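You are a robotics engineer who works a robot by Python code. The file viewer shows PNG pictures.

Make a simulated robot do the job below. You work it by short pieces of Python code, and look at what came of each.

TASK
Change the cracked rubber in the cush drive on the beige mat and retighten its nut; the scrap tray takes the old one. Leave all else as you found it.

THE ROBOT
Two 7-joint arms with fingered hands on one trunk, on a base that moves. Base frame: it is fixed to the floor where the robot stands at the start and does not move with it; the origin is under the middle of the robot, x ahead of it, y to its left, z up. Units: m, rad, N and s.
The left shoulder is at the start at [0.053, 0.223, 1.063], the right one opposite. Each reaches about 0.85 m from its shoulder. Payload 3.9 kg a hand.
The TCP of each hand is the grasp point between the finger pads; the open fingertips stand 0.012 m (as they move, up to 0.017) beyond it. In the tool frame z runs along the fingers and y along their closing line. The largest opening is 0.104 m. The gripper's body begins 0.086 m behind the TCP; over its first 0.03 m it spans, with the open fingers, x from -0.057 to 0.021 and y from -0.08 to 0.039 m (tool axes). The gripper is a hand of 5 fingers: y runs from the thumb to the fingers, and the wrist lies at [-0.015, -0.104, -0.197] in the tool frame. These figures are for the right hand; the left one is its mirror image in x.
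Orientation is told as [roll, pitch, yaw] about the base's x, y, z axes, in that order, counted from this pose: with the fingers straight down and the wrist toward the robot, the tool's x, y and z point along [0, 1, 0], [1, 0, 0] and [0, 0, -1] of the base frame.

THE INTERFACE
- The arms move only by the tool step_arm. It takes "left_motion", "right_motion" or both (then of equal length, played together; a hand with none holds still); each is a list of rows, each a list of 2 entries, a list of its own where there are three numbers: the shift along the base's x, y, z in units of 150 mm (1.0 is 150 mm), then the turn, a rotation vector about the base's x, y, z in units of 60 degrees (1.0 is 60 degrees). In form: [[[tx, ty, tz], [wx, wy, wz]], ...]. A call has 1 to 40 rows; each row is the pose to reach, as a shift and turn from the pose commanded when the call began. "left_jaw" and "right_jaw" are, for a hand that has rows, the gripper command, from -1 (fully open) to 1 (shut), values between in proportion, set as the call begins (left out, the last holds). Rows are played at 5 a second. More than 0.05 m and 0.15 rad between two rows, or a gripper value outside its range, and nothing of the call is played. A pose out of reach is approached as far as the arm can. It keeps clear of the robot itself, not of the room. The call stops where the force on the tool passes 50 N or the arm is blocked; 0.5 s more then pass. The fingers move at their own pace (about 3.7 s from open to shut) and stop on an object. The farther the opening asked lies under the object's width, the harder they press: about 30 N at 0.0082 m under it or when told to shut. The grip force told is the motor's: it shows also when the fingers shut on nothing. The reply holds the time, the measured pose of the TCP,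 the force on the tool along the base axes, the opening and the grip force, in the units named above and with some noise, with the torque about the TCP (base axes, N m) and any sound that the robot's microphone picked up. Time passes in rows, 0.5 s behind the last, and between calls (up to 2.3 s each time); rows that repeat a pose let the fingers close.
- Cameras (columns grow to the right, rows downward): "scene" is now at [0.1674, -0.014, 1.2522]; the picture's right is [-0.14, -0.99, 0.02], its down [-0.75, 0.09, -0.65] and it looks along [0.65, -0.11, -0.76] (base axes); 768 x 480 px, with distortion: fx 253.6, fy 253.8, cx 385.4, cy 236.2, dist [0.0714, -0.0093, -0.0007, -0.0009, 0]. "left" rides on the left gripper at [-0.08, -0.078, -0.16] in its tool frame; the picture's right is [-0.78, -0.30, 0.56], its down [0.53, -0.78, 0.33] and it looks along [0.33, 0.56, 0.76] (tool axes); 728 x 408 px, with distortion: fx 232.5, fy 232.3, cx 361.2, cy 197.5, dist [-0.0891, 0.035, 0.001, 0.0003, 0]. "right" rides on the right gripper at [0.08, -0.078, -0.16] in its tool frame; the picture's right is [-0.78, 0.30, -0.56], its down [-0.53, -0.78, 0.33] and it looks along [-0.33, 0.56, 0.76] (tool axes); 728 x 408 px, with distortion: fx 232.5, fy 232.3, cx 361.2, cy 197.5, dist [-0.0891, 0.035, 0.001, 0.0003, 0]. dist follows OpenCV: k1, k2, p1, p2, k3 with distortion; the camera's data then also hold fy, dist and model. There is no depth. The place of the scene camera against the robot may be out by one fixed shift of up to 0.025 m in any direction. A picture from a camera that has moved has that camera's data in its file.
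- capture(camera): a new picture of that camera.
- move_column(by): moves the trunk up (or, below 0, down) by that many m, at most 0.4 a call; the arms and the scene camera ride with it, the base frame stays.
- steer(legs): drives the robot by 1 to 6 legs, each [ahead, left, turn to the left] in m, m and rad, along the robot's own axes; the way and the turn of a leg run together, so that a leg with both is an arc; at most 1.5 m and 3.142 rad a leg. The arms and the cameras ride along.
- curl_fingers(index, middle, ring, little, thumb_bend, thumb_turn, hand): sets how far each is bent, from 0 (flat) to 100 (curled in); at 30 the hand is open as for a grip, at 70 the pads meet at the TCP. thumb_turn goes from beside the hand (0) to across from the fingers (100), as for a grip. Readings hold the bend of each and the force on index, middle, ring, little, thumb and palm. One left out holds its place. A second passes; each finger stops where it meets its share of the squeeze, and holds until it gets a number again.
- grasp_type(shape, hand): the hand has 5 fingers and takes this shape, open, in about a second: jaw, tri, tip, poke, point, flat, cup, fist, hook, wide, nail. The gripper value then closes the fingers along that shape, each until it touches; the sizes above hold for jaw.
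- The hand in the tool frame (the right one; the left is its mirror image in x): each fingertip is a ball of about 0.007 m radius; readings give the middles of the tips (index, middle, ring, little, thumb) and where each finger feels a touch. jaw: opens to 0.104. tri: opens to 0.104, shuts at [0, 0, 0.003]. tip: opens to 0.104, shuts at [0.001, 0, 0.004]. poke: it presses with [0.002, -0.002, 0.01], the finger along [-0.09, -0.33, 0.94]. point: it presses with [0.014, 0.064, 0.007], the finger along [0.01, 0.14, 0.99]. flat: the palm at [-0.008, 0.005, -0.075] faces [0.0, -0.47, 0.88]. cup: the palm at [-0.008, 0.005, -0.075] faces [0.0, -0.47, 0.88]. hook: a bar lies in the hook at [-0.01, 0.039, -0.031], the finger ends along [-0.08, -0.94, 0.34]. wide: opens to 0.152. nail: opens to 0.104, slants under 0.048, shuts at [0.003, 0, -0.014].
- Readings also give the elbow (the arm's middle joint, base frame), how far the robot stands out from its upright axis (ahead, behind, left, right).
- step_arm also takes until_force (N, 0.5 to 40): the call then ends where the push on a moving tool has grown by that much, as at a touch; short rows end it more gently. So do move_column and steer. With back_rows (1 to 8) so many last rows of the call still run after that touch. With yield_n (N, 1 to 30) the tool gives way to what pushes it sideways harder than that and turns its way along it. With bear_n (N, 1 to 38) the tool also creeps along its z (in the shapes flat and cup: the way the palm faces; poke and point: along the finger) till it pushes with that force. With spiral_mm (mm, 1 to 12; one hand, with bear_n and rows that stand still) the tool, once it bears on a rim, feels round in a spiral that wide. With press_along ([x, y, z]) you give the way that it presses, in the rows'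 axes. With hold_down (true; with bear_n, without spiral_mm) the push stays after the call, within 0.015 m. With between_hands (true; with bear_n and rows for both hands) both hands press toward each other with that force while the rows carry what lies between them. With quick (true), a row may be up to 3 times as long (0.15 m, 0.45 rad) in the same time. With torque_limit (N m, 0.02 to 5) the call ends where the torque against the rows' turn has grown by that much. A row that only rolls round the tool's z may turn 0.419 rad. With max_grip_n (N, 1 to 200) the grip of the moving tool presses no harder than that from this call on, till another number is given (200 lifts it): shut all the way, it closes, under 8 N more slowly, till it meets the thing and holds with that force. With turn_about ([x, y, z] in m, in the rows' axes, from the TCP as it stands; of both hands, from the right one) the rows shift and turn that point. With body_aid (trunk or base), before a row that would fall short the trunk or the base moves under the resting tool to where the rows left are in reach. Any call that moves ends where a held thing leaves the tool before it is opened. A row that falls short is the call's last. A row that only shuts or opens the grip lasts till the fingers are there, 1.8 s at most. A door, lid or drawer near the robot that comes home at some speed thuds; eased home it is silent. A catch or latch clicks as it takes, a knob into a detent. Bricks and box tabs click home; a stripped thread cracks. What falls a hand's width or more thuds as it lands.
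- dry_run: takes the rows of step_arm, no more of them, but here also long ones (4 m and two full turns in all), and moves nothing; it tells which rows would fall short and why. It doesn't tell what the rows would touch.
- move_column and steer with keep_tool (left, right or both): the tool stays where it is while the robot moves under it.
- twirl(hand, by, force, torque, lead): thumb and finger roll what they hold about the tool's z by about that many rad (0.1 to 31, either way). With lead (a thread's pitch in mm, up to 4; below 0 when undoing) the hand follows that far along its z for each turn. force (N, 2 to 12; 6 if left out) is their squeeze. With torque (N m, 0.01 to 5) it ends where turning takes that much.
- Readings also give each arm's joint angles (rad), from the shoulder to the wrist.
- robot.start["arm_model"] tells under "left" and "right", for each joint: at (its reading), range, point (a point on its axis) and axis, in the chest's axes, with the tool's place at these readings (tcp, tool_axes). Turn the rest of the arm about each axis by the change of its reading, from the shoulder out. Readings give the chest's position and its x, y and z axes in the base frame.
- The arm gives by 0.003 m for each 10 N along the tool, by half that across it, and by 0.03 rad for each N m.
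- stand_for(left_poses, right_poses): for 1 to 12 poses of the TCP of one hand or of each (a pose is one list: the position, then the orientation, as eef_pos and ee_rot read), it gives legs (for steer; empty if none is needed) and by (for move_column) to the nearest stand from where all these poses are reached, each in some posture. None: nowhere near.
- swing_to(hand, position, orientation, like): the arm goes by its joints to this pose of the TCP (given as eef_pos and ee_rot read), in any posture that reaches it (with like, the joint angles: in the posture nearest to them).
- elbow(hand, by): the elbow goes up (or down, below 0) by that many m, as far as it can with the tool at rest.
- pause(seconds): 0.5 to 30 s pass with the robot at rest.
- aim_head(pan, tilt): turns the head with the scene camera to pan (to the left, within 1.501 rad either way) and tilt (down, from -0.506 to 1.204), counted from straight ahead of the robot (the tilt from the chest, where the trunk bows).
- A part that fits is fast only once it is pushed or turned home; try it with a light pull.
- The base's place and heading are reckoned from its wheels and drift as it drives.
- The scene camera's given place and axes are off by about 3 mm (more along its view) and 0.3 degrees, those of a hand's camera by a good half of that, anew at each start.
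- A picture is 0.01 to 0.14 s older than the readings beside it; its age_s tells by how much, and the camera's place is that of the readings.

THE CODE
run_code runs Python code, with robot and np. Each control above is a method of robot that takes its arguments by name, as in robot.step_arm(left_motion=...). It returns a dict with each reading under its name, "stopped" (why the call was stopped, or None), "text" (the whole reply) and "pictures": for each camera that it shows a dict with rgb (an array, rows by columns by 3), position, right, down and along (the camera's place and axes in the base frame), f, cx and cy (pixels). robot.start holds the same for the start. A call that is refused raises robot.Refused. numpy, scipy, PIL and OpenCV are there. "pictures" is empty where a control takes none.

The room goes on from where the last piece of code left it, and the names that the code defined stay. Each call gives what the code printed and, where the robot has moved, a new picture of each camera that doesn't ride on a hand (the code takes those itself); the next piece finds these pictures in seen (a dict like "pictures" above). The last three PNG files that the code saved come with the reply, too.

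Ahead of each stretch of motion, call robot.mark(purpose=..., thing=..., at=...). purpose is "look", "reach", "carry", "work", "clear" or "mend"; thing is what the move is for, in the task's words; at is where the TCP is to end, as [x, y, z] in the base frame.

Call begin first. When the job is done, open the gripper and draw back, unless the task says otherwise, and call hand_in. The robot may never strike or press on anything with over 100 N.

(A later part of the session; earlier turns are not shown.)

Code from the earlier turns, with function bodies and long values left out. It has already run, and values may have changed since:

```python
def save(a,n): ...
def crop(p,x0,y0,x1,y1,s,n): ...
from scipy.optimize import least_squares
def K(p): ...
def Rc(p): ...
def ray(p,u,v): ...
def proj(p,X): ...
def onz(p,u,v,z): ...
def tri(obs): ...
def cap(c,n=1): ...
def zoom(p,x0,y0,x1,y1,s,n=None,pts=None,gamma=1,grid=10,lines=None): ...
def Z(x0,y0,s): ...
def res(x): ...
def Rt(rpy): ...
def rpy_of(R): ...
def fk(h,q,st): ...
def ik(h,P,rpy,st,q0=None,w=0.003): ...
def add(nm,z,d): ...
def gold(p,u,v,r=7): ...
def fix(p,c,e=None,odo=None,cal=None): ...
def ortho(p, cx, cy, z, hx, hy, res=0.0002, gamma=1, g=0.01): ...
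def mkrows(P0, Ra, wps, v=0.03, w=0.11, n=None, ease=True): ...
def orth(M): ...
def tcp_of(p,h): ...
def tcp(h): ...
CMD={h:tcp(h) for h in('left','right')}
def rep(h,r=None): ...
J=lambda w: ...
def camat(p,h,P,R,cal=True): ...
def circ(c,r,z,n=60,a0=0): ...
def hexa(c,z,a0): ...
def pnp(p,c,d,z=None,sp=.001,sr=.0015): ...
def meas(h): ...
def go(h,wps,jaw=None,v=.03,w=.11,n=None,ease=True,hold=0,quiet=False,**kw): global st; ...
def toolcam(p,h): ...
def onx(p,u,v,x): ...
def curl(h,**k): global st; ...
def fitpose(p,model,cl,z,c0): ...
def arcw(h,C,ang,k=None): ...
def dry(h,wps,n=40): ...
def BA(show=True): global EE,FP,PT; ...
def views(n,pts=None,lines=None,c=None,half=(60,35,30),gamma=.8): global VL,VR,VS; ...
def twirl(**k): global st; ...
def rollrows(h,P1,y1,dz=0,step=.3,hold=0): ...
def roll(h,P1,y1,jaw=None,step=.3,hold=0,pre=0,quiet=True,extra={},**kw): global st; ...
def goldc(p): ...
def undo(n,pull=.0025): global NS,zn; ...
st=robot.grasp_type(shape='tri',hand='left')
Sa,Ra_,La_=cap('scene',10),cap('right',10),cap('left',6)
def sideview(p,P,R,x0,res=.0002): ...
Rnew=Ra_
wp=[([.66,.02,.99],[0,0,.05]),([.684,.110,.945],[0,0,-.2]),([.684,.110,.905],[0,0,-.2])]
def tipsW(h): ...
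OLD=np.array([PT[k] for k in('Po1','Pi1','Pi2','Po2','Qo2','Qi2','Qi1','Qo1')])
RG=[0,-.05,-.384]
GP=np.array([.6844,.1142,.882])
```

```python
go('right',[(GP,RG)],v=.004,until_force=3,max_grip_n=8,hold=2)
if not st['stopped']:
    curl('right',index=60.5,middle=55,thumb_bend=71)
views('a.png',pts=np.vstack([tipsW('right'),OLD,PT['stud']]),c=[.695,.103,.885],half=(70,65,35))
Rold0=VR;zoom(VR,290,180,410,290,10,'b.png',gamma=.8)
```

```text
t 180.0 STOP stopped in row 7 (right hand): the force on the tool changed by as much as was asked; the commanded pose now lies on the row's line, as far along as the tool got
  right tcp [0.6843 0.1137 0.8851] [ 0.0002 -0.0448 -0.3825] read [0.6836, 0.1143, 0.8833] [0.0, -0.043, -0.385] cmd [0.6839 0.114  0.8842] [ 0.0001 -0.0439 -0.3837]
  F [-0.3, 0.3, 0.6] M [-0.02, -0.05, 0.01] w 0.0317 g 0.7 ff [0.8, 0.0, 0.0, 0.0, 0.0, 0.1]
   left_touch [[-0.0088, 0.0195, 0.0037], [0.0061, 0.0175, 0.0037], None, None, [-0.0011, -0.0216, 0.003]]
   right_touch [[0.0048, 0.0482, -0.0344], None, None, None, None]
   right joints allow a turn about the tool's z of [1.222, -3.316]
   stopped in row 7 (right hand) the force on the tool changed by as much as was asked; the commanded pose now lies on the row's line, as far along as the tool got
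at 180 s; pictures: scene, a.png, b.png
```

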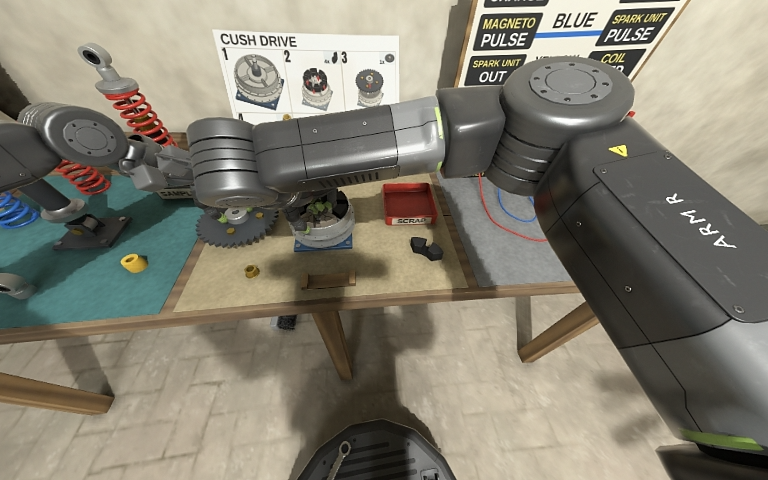

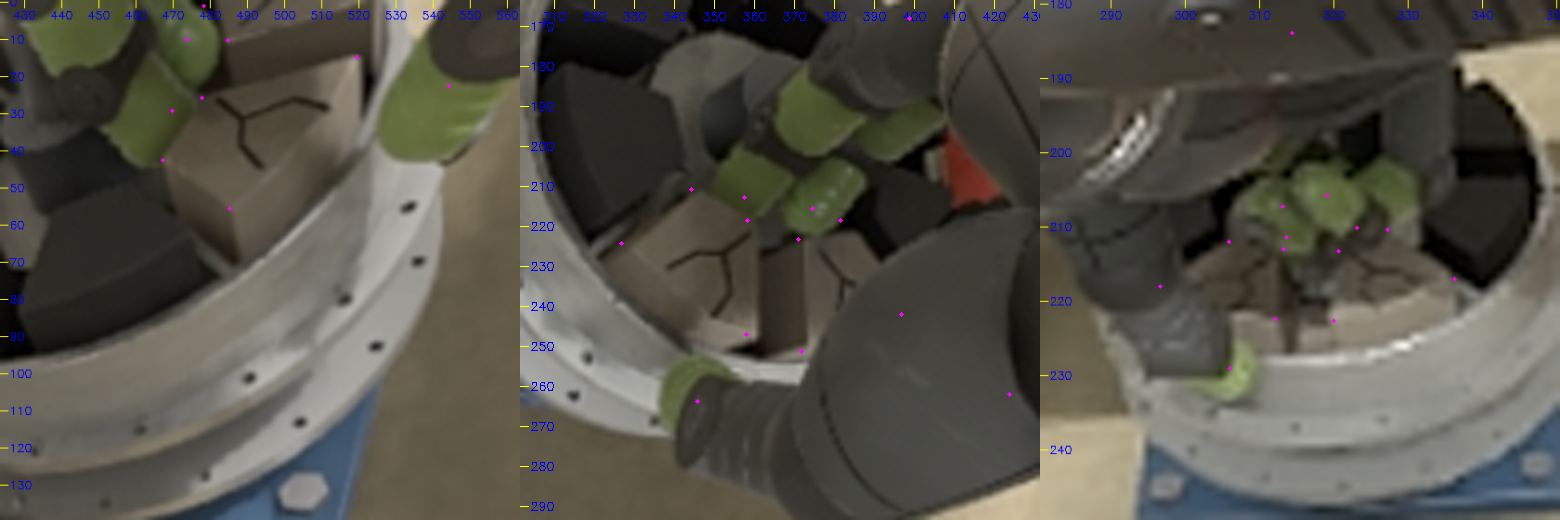

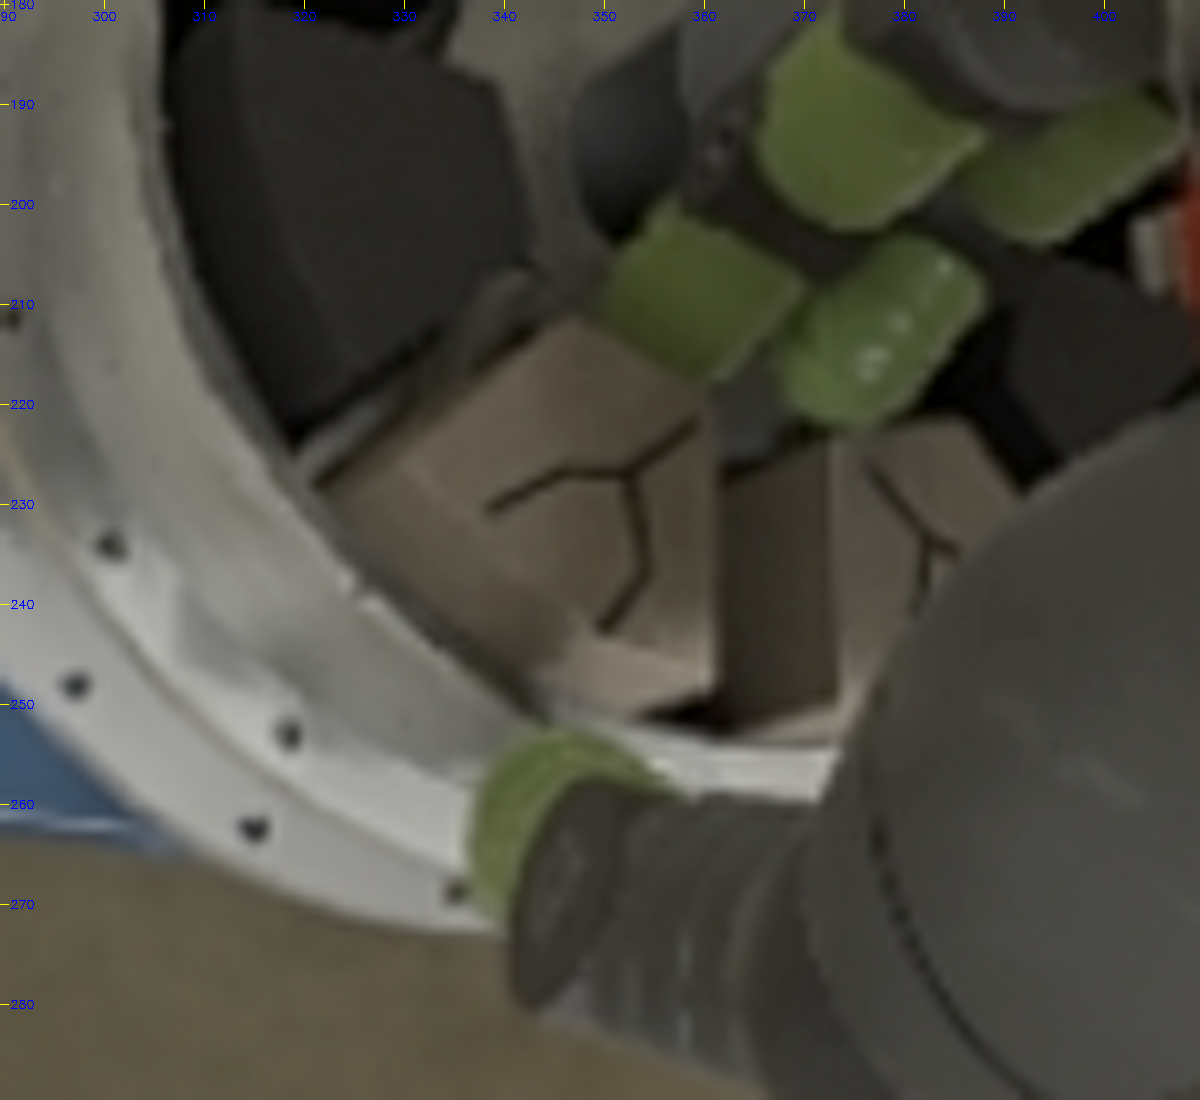

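```python
GP=np.array([.683,.1144,.8815]);RG=[0,-.044,-.3837]
go('right',[(GP,RG)],n=2)
curl('right',index=60,middle=55,thumb_bend=72)
views('a.png',pts=np.vstack([tipsW('right'),OLD,PT['stud']]),c=[.695,.103,.885],half=(70,65,35))
Rold0=VR;zoom(VR,290,180,410,290,10,'b.png',gamma=.8)
```

```text
t 180.6 STOP None
  right tcp [0.6839 0.115  0.8826] [ 0.0018 -0.0452 -0.3856] read [0.683, 0.1142, 0.8814] [0.002, -0.045, -0.386] cmd [0.683  0.1144 0.8815] [-0.     -0.044  -0.3837]
  F [-0.1, -0.5, 1.2] M [-0.03, -0.05, -0.02] w 0.0317 g 0.7 ff [0.5, 1.6, 0.0, 0.0, 0.1, 0.0]
   left_touch [[-0.0083, 0.0182, 0.0037], [0.006, 0.0172, 0.0039], None, None, [-0.0009, -0.021, 0.0028]]
   right_touch [[0.0062, 0.02, 0.0043], [-0.0068, 0.0429, 0.0007], None, None, None]
   right joints allow a turn about the tool's z of [1.222, -3.316]
t 181.8 STOP None
  right tcp [0.6832 0.1145 0.8829] [ 0.0013 -0.0439 -0.3836] read [0.6818, 0.1155, 0.8818] [-0.001, -0.043, -0.385] cmd [0.683  0.1144 0.8815] [-0.     -0.044  -0.3837]
  F [-1.2, -1.1, 1.7] M [-0.05, -0.03, -0.03] w 0.0214 g 5.6 ff [2.6, 2.6, 0.1, 0.0, 5.8, 0.0]
   left_mean force [-0.68, -0.3, -7.7]
   left_touch [[-0.0078, 0.0195, 0.0034], [0.0064, 0.0168, 0.0038], None, None, [0.0, -0.0213, 0.0026]]
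   right_mean force [0.2, -0.78, 1.53]
   right_touch [[0.0053, 0.0222, 0.0045], [-0.0144, 0.028, 0.0048], None, None, [0.0012, -0.0042, 0.0033]]
  tips [[0.0072, 0.0267, 0.0051], [-0.0104, 0.0308, 0.005], [-0.0237, -0.0146, -0.0543], [-0.0353, -0.014, -0.0603], [-0.0004, -0.0095, 0.0033]] [54.0, 50.0, 95.0, 96.0, 69.0, 100.0]
at 182 s; pictures: scene, a.png, b.png
```

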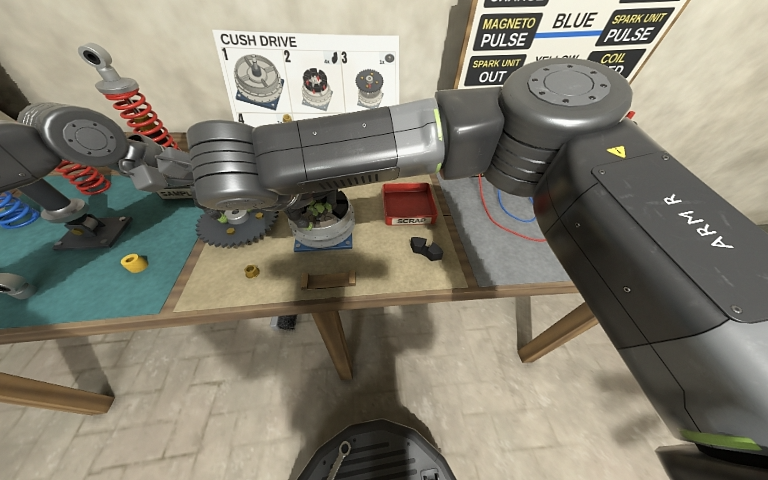

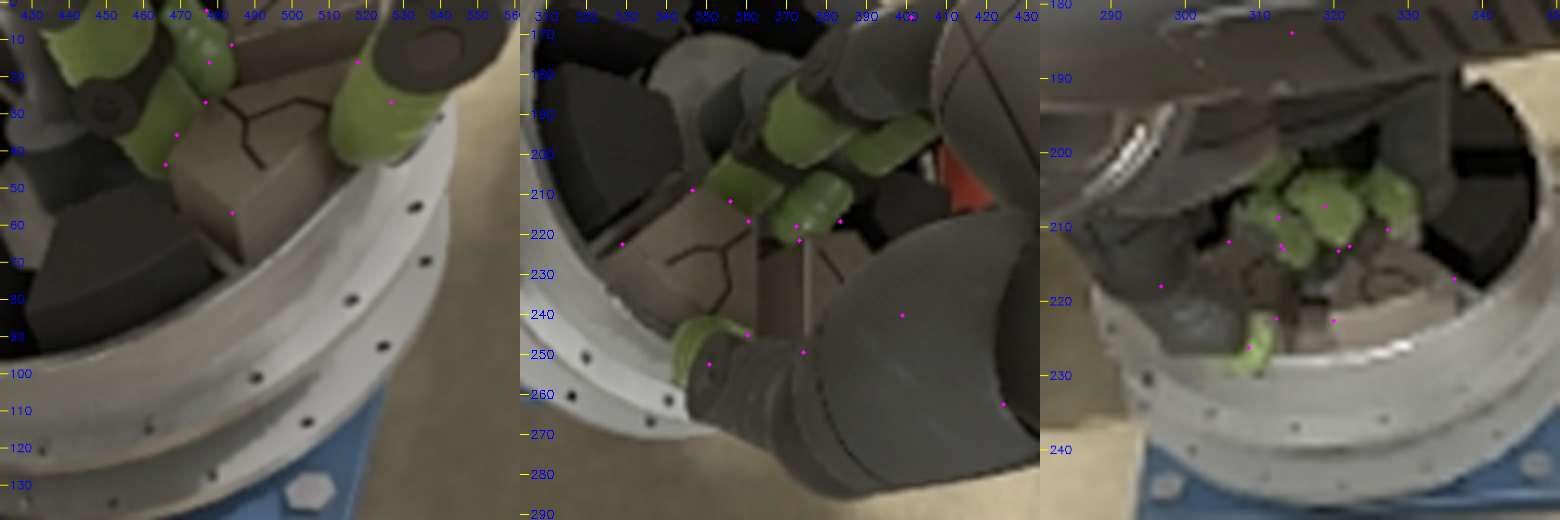

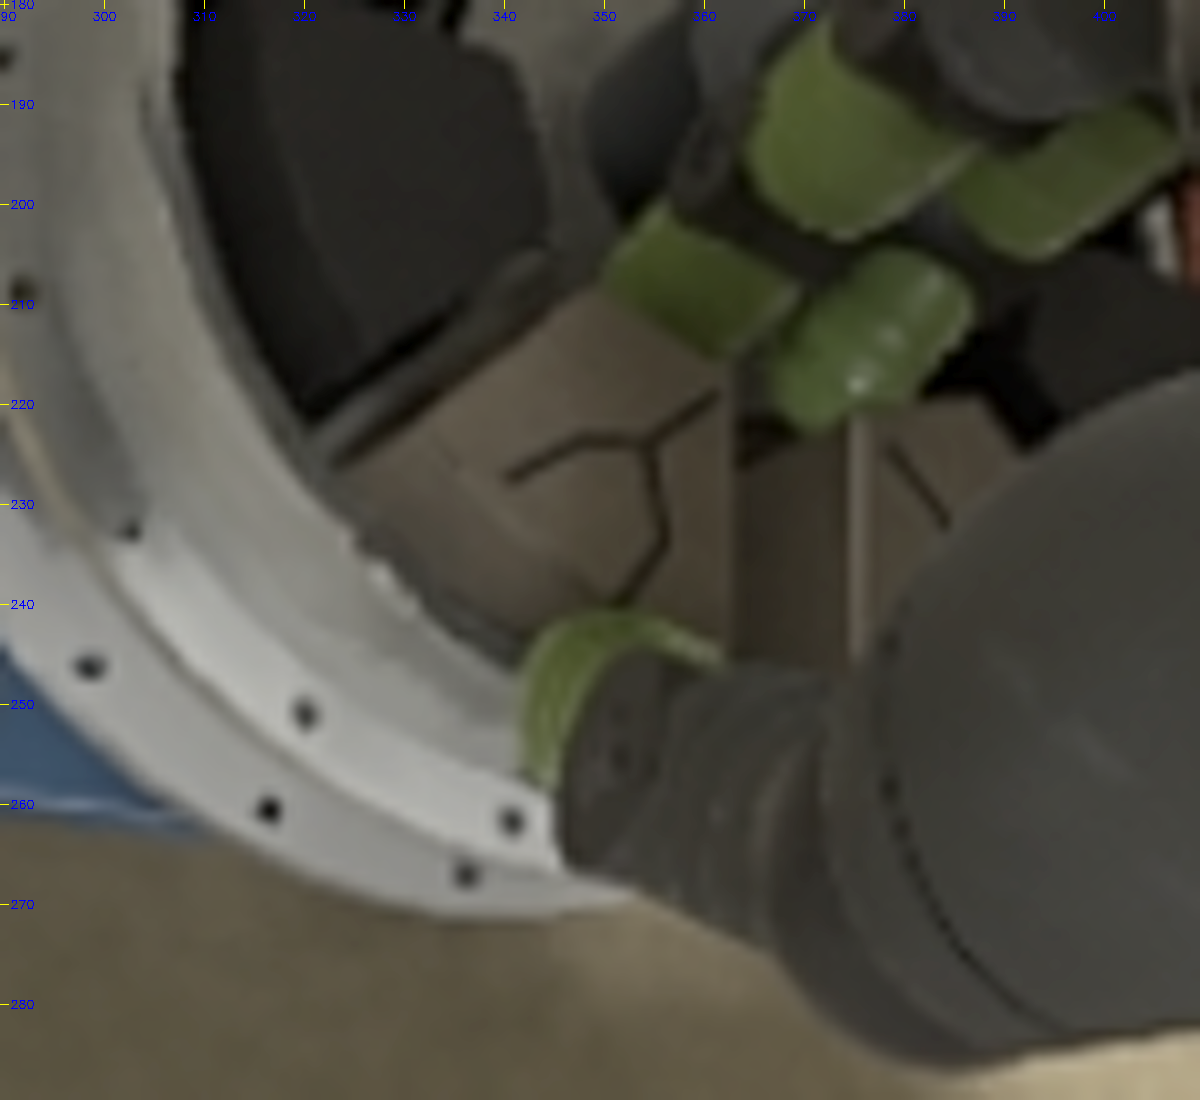

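```python
robot.mark(purpose='carry',thing='cracked rubber to the scrap tray',at=[.775,-.085,.835])
go('right',[(GP+[-.0003,0,.022],RG)],v=.005,hold=2);print(st['right_fingertips'])
views('a.png',c=[.695,.103,.895],half=(70,65,35))
Rold1=VR;zoom(VR,290,180,410,290,10,'b.png',gamma=.8)
print([onz(FP['S30'],u,v,.83) for u,v in[(382,183),(427,182),(436,213),(384,215)]])
```

```text
t 183.5 STOP None
  right tcp [0.6823 0.1139 0.9049] [ 0.0011 -0.0432 -0.3851] read [0.6827, 0.1128, 0.9036] [0.001, -0.043, -0.386] cmd [0.6827 0.1144 0.9035] [-0.     -0.044  -0.3837]
  F [0.7, 0.2, -0.4] M [-0.04, 0.0, 0.02] w 0.0214 g 4.6 ff [3.6, 1.5, 0.1, 0.1, 5.2, 0.0]
   left_mean force [-0.79, 0.01, -7.24]
   left_touch [[-0.0076, 0.0195, 0.0043], [0.0059, 0.0179, 0.0038], None, None, [0.0006, -0.0215, 0.0027]]
   right_mean force [-0.64, 0.17, -0.77]
   right_touch [[0.007, 0.023, 0.0052], [-0.014, 0.0276, 0.0053], None, None, [0.0014, -0.0016, 0.0032]]
   right joints allow a turn about the tool's z of [1.222, -3.316]
[[0.0078, 0.028, 0.0047], [-0.0109, 0.033, 0.0052], [-0.0237, -0.0146, -0.0543], [-0.0353, -0.014, -0.0603], [0.0015, -0.0084, 0.0028]]
[array([ 0.8479, -0.0462,  0.83  ]), array([ 0.8385, -0.1608,  0.83  ]), array([ 0.7261, -0.1529,  0.83  ]), array([ 0.7342, -0.0348,  0.83  ])]
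at 184 s; pictures: scene, a.png, b.png
```

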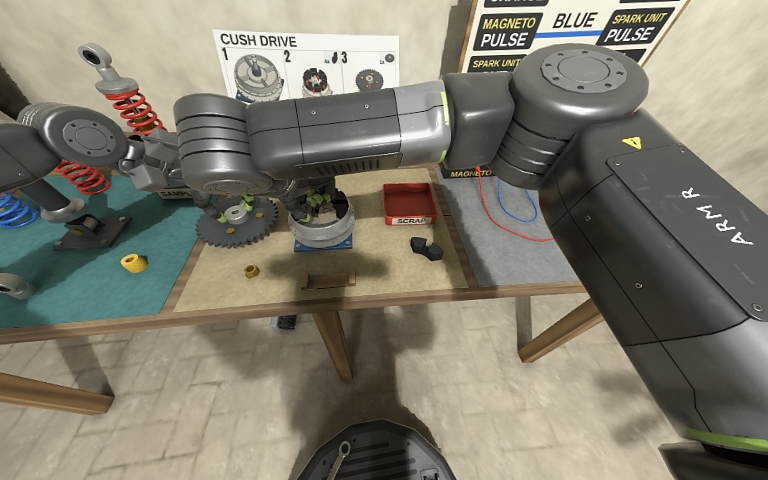

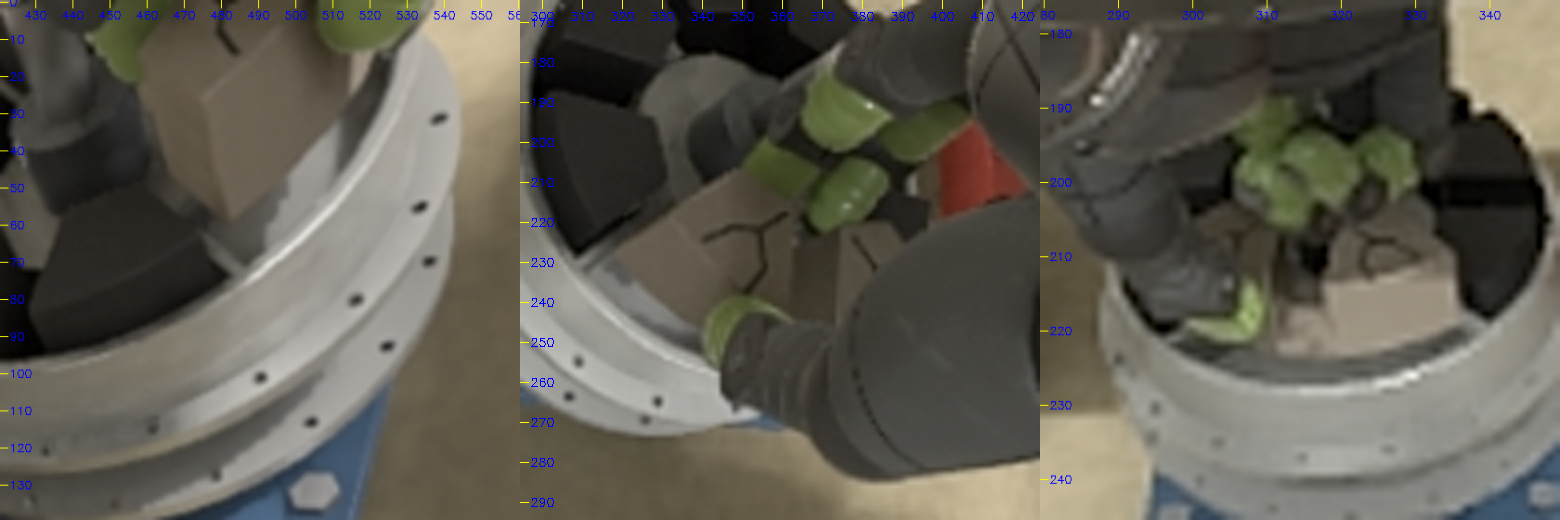

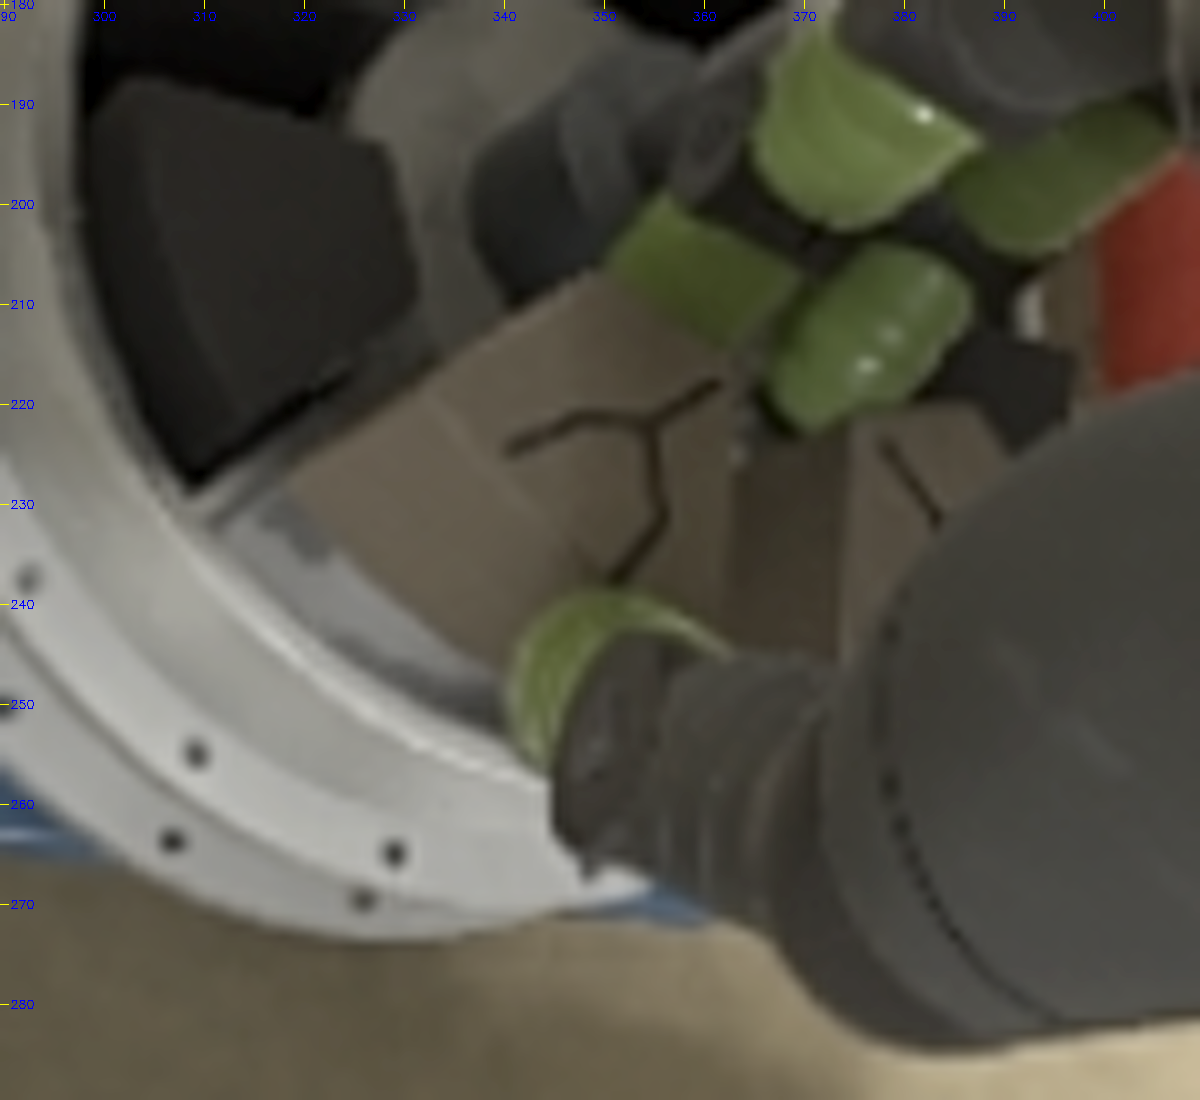

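```python
TY=[0,-.02,1.05]
wp=[([.68,.115,.912],RG),([.668,.108,.937],[0,-.04,-.33]),([.682,.035,.942],[0,-.04,.1]),([.74,-.07,.92],[0,-.03,.7]),([.773,-.109,.868],TY),([.773,-.109,.84],TY)]
if 'every row' in dry('right',wp,20):
    go('right',wp,v=.022,w=.11)
    if not st['stopped']:
        go('right',[([.773,-.109,.8295],TY)],n=3,until_force=2.5)
views('a.png',c=[.787,-.099,.82],half=(70,85,35))
```

```text
every row is in reach
right fingertips at the last pose, as now bent (base frame): [[0.781, -0.081, 0.835], [0.799, -0.085, 0.835], [0.785, -0.135, 0.893], [0.796, -0.139, 0.9], [0.768, -0.115, 0.837]]
t 188.6 STOP None
  right tcp [ 0.7728 -0.1083  0.8415] [-0.0024 -0.0193  1.0486] read [0.7729, -0.1079, 0.8401] [-0.004, -0.018, 1.048] cmd [ 0.773 -0.109  0.84 ] [ 0.   -0.02  1.05]
  F [0.8, -0.3, 0.1] M [0.01, 0.0, 0.04] w 0.0212 g 6.1 ff [3.6, 2.4, 0.1, 0.0, 6.2, 0.0]
   left_touch [[-0.0088, 0.0186, 0.0036], [0.0068, 0.0167, 0.0037], None, None, [0.0005, -0.0212, 0.0035]]
   right_touch [[0.0052, 0.0233, 0.0056], [-0.0141, 0.0286, 0.0046], None, None, [-0.0011, -0.0009, 0.0031]]
   right joints allow a turn about the tool's z of [3.316, -1.222]
t 190.1 STOP stopped in row 3 (right hand): the force on the tool changed by as much as was asked; the commanded pose now lies on the row's line, as far along as the tool got
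  right tcp [ 0.7742 -0.109   0.8312] [-0.0021 -0.0216  1.0483] read [0.773, -0.1092, 0.8307] [-0.006, -0.02, 1.048] cmd [ 0.7736 -0.1091  0.8309] [-0.004  -0.0208  1.0481]
  F [-1.4, 0.1, 1.9] M [0.05, -0.06, -0.01] w 0.0213 g 5.8 ff [3.5, 2.5, 0.0, 0.1, 6.4, 0.0]
   left_touch [[-0.0086, 0.0187, 0.004], [0.0069, 0.0175, 0.0046], None, None, [-0.0012, -0.0208, 0.0036]]
   right_touch [[0.006, 0.0229, 0.0049], [-0.014, 0.029, 0.0056], None, None, [-0.0011, -0.0016, 0.003]]
   right joints allow a turn about the tool's z of [3.316, -1.222]
   stopped in row 3 (right hand) the force on the tool changed by as much as was asked; the commanded pose now lies on the row's line, as far along as the tool got
at 190 s; pictures: scene, a.png
```

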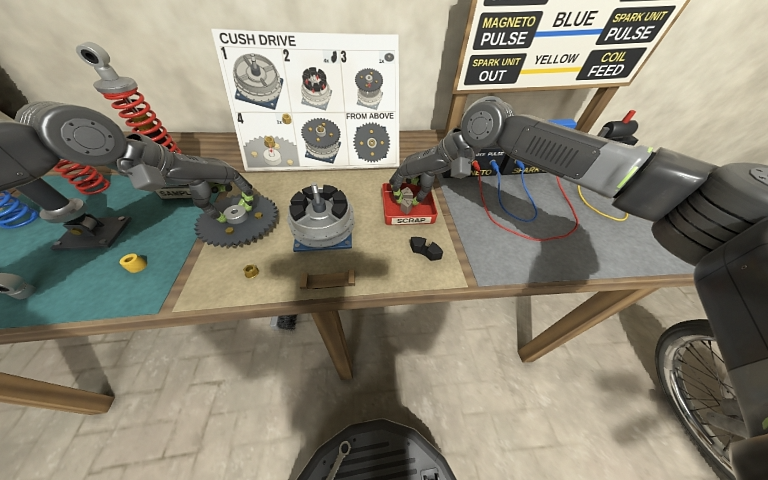

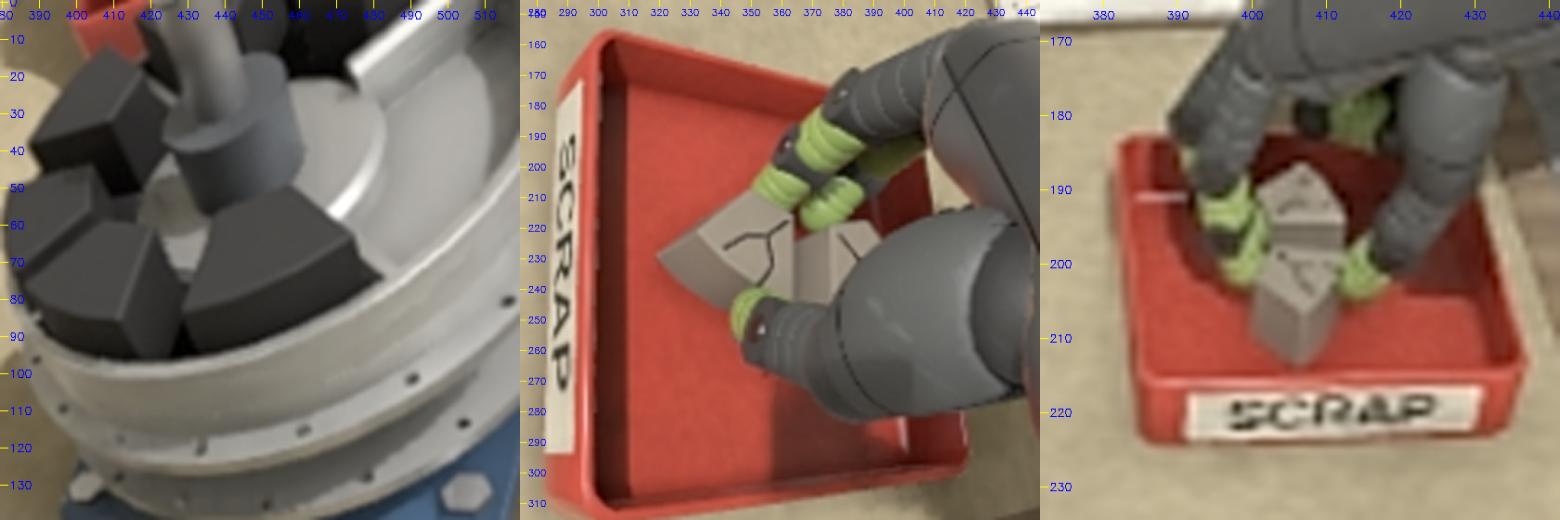

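```python
a1=np.radians(40.3)
RM={'Po1':(.0567*np.cos(a1),-.0567*np.sin(a1)),'Pi1':(.0265,-.0207),'Pi2':(.031,-.0065),'Po2':(.0563,-.0065),'Qo2':(.0563,.0065),'Qi2':(.031,.0065),'Qi1':(.0265,.0207),'Qo1':(.0567*np.cos(a1),.0567*np.sin(a1))}
def R2(a): return np.array([[np.cos(a),-np.sin(a)],[np.sin(a),np.cos(a)]])
def fit2(d,a0):
    A=np.array([RM[k] for k in d]);B=np.array([v[:2] for v in d.values()])
    s=least_squares(lambda x:(A@R2(x[2]).T+x[:2]-B).ravel(),np.r_[B.mean(0),a0]);print(s.x[:2],np.degrees(s.x[2]),np.round(s.fun*1000,1));return s.x
def rubline(x,z):
    A=np.array(list(RM.values()))@R2(x[2]).T+x[:2];A=np.c_[A,np.full(8,z)];return [A[[0,1,2,3,0]],A[[4,5,6,7,4]]]
XO=fit2({k:PT[k] for k in RM if k!='Qi1'},3.07)
z=Z(270,215,12)
XN=fit2({k:onz(FP['R30'],*z(*v),.827) for k,v in {'Qo1':(163,118),'Qi1':(52,232),'Qi2':(100,338),'Qo2':(278,312),'Pi2':(92,445),'Po2':(292,425),'Pi1':(80,562),'Po1':(210,665)}.items()},-.68)
GREL=R2(-XO[2])@(np.array([.6832,.1146])-XO[:2]);GY=-.3837-XO[2]+2*np.pi
NG=np.r_[XN[:2]+R2(XN[2])@GREL,.8265];NY=[0,-.044,XN[2]+GY];print(NG,NY)
wp=[([.773,-.109,.86],TY),([.72,-.125,.885],[0,-.03,1.5]),(NG+[0,0,.04],NY),(NG+[0,0,.02],NY)]
if 'every row' in dry('right',wp+[(NG,NY)],20):
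    robot.mark(purpose='clear',thing='cracked rubber',at=[.773,-.109,.86])
    curl('right',index=51,middle=46,thumb_bend=63)
    robot.mark(purpose='reach',thing='new rubber',at=list(map(float,NG)))
    go('right',wp,hold=2)
    views('a.png',pts=tipsW('right'),lines=rubline(XN,.827),c=NG,half=(70,65,35))
    save(ortho(VR,.642,-.11,.827,.045,.05,.0001,gamma=.5),'b.png')
```

```text
[0.7344 0.1004] 175.95829281207952 [-0.6  0.2  0.4 -0.8 -0.5 -0.7 -0.7 -0.2  0.5  1.1  0.7  0.2  0.2  0.2]
[ 0.6106 -0.0831] -39.65771986789348 [ 1.4  1.  -0.5  0.5 -1.   0.7 -0.7 -1.5  0.9 -0.4  0.3  0.2 -0.4  0.8  0.1 -1.3]
[ 0.644  -0.1245  0.8265] [0, -0.044, np.float64(2.1362759658922146)]
every row is in reach
right fingertips at the last pose, as now bent (base frame): [[0.622, -0.104, 0.822], [0.634, -0.089, 0.822], [0.673, -0.126, 0.879], [0.681, -0.118, 0.886], [0.648, -0.129, 0.823]]
t 191.3 STOP None
  right tcp [ 0.7743 -0.109   0.8309] [-0.0019 -0.0202  1.0482] read [0.7731, -0.1091, 0.8304] [-0.006, -0.018, 1.048] cmd [ 0.7736 -0.1091  0.8309] [-0.004  -0.0208  1.0481]
  F [0.8, -0.2, -0.5] M [-0.02, -0.01, -0.02] w 0.035 g 0.0 ff [0.0, 0.0, 0.0, 0.0, 0.1, 0.1]
   left_mean force [-0.44, 0.84, -7.44]
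   left_touch [[-0.0081, 0.0189, 0.0038], [0.0078, 0.017, 0.0037], None, None, [0.0, -0.0212, 0.003]]
   right_mean force [0.07, -0.21, 0.15]
  tips [[0.0062, 0.0324, 0.004], [-0.0108, 0.0395, 0.0042], [-0.0237, -0.0146, -0.0543], [-0.0353, -0.014, -0.0603], [-0.0004, -0.0172, 0.0027]] [51.0, 46.0, 95.0, 96.0, 62.0, 100.0]
t 195.1 STOP None
  right tcp [ 0.6438 -0.1238  0.8467] [ 0.0038 -0.0473  2.1398] read [0.6425, -0.1242, 0.8454] [0.005, -0.045, 2.141] cmd [ 0.644  -0.1245  0.8465] [ 0.     -0.044   2.1363]
  F [0.3, 0.7, 0.0] M [-0.01, -0.01, -0.04] w 0.0342 g 0.0 ff [0.0, 0.0, 0.0, 0.1, 0.0, 0.0]
   left_mean force [0.84, 1.04, -6.96]
   left_touch [[-0.0091, 0.019, 0.0043], [0.0071, 0.0173, 0.0043], None, None, [0.0003, -0.0203, 0.0019]]
   right_mean force [-0.31, 0.57, -0.24]
   right joints allow a turn about the tool's z of [4.014, -1.745]
at 195 s; pictures: scene, a.png, b.png
```

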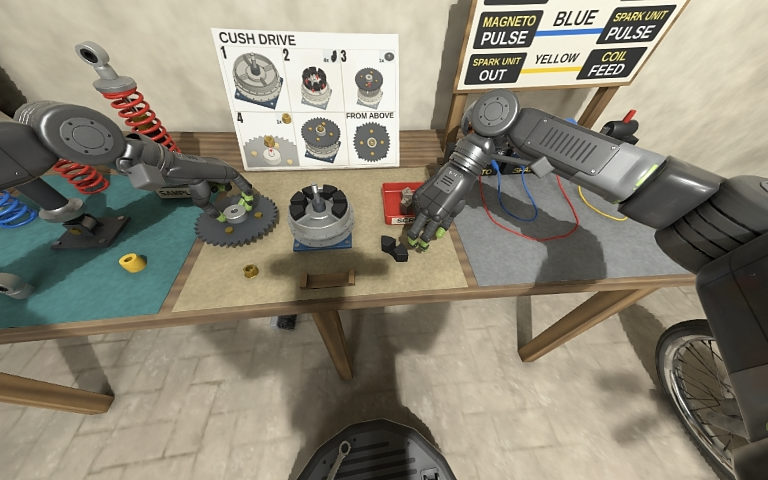

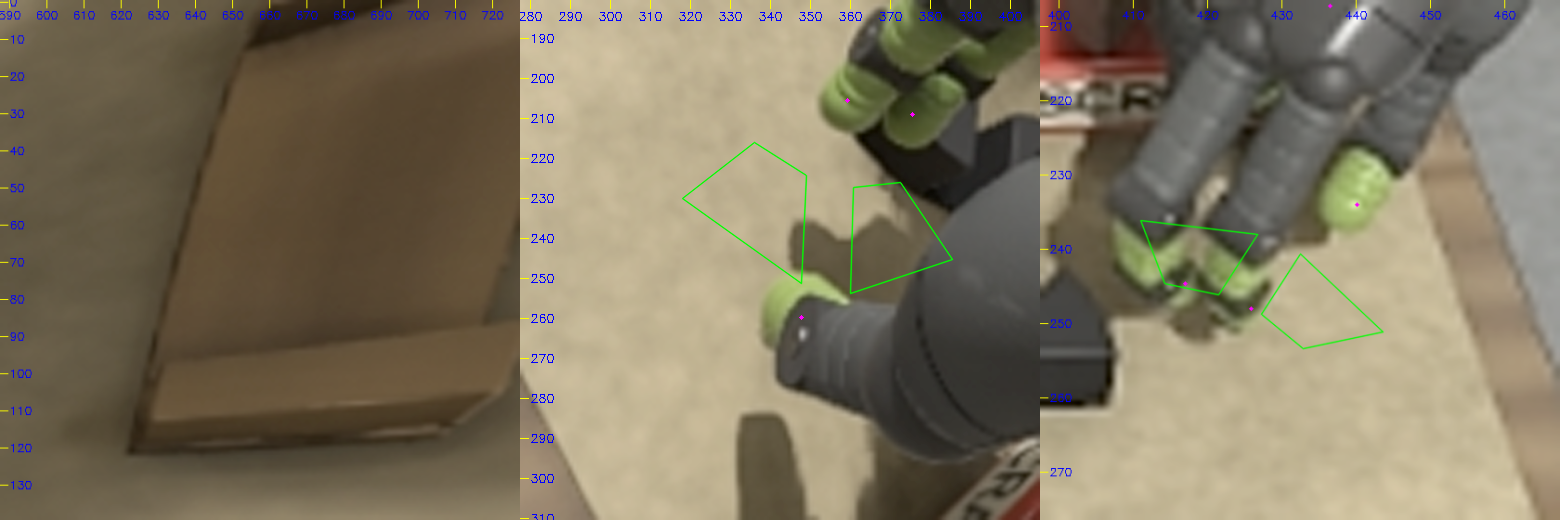

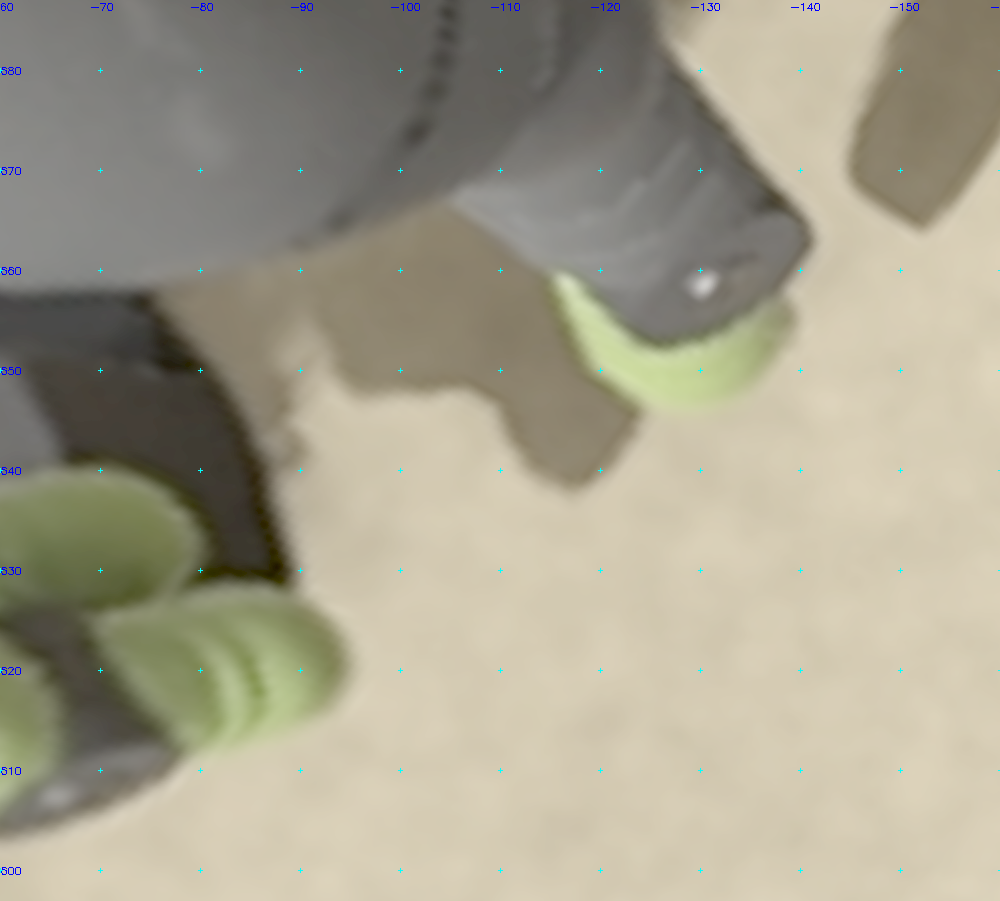

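```python
print(st['text'])
Sb,Rb=fix(cap('scene',16),'S'),fix(cap('right',16),'R')
zoom(Sb,360,175,460,280,12,'a.png',gamma=.55)
zoom(Rb,330,170,450,270,11,'b.png',gamma=.55)
save(np.hstack([ortho(q,.645,-.05,.827,.05,.05,.00015,gamma=.5) for q in(Sb,Rb)]),'c.png')
```

```text
time_s: 195.1
left_eef_pos: [0.7655, 0.274, 0.8472]
left_ee_rot: [0.002, -0.004, -0.816]
left_force: [0.2, 0.9, -8.7]
left_mean force: [0.84, 1.04, -6.96]
left_moment: [-0.06, -0.04, 0.04]
left_width: 0.0273
left_gripper_force: 24.0
left_shape: tri
left_bend: [57.0, 60.0, 100.0, 100.0, 56.0, 100.0]
left_finger forces: [12.7, 10.0, 0.1, 0.0, 23.0, 0.0]
left_fingertips: [[-0.0111, 0.0232, 0.0039], [0.0092, 0.0212, 0.0036], [0.0246, -0.0032, -0.0663], [0.0373, -0.0058, -0.0695], [0.0, -0.0256, 0.0025]]
left_touch: [[-0.0091, 0.019, 0.0043], [0.0071, 0.0173, 0.0043], -, -, [0.0003, -0.0203, 0.0019]]
left_joint angles: [1.789, 0.904, -1.703, 1.522, 1.77, -0.853, -0.265]
left_elbow: [0.4423, 0.5178, 1.0697]
right_eef_pos: [0.6425, -0.1242, 0.8454]
right_ee_rot: [0.005, -0.045, 2.141]
right_force: [0.3, 0.7, 0.0]
right_mean force: [-0.31, 0.57, -0.24]
right_moment: [-0.01, -0.01, -0.04]
right_width: 0.0342
right_gripper_force: 0.0
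right_shape: fingers
right_bend: [51.0, 46.0, 95.0, 96.0, 63.0, 100.0]
right_finger forces: [0.0, 0.0, 0.0, 0.1, 0.0, 0.0]
right_fingertips: [[0.0062, 0.0324, 0.004], [-0.0108, 0.0395, 0.0042], [-0.0237, -0.0146, -0.0543], [-0.0353, -0.014, -0.0603], [-0.0004, -0.0172, 0.0027]]
right_joint angles: [1.539, 0.77, -1.342, 1.48, 2.114, -1.562, -1.426]
right_elbow: [0.467, -0.3893, 1.0183]
right joints allow a turn about the tool's z of: [4.014, -1.745]
trunk travel left (down, up): [-0.184, 0.208]
robot x, y, heading: [0.1682, 0.049, -0.004]
stands out: [0.656, 0.42, 0.539, 0.51]
chest position: [0.1881, 0.0514, 1.0657]
chest axes: [[0.9875, -0.0023, -0.1578], [0.0022, 1.0, -0.0008], [0.1578, 0.0004, 0.9875]]
head pan, tilt: [-0.145, 0.707]
at 195 s; pictures: a.png, b.png, c.png
```

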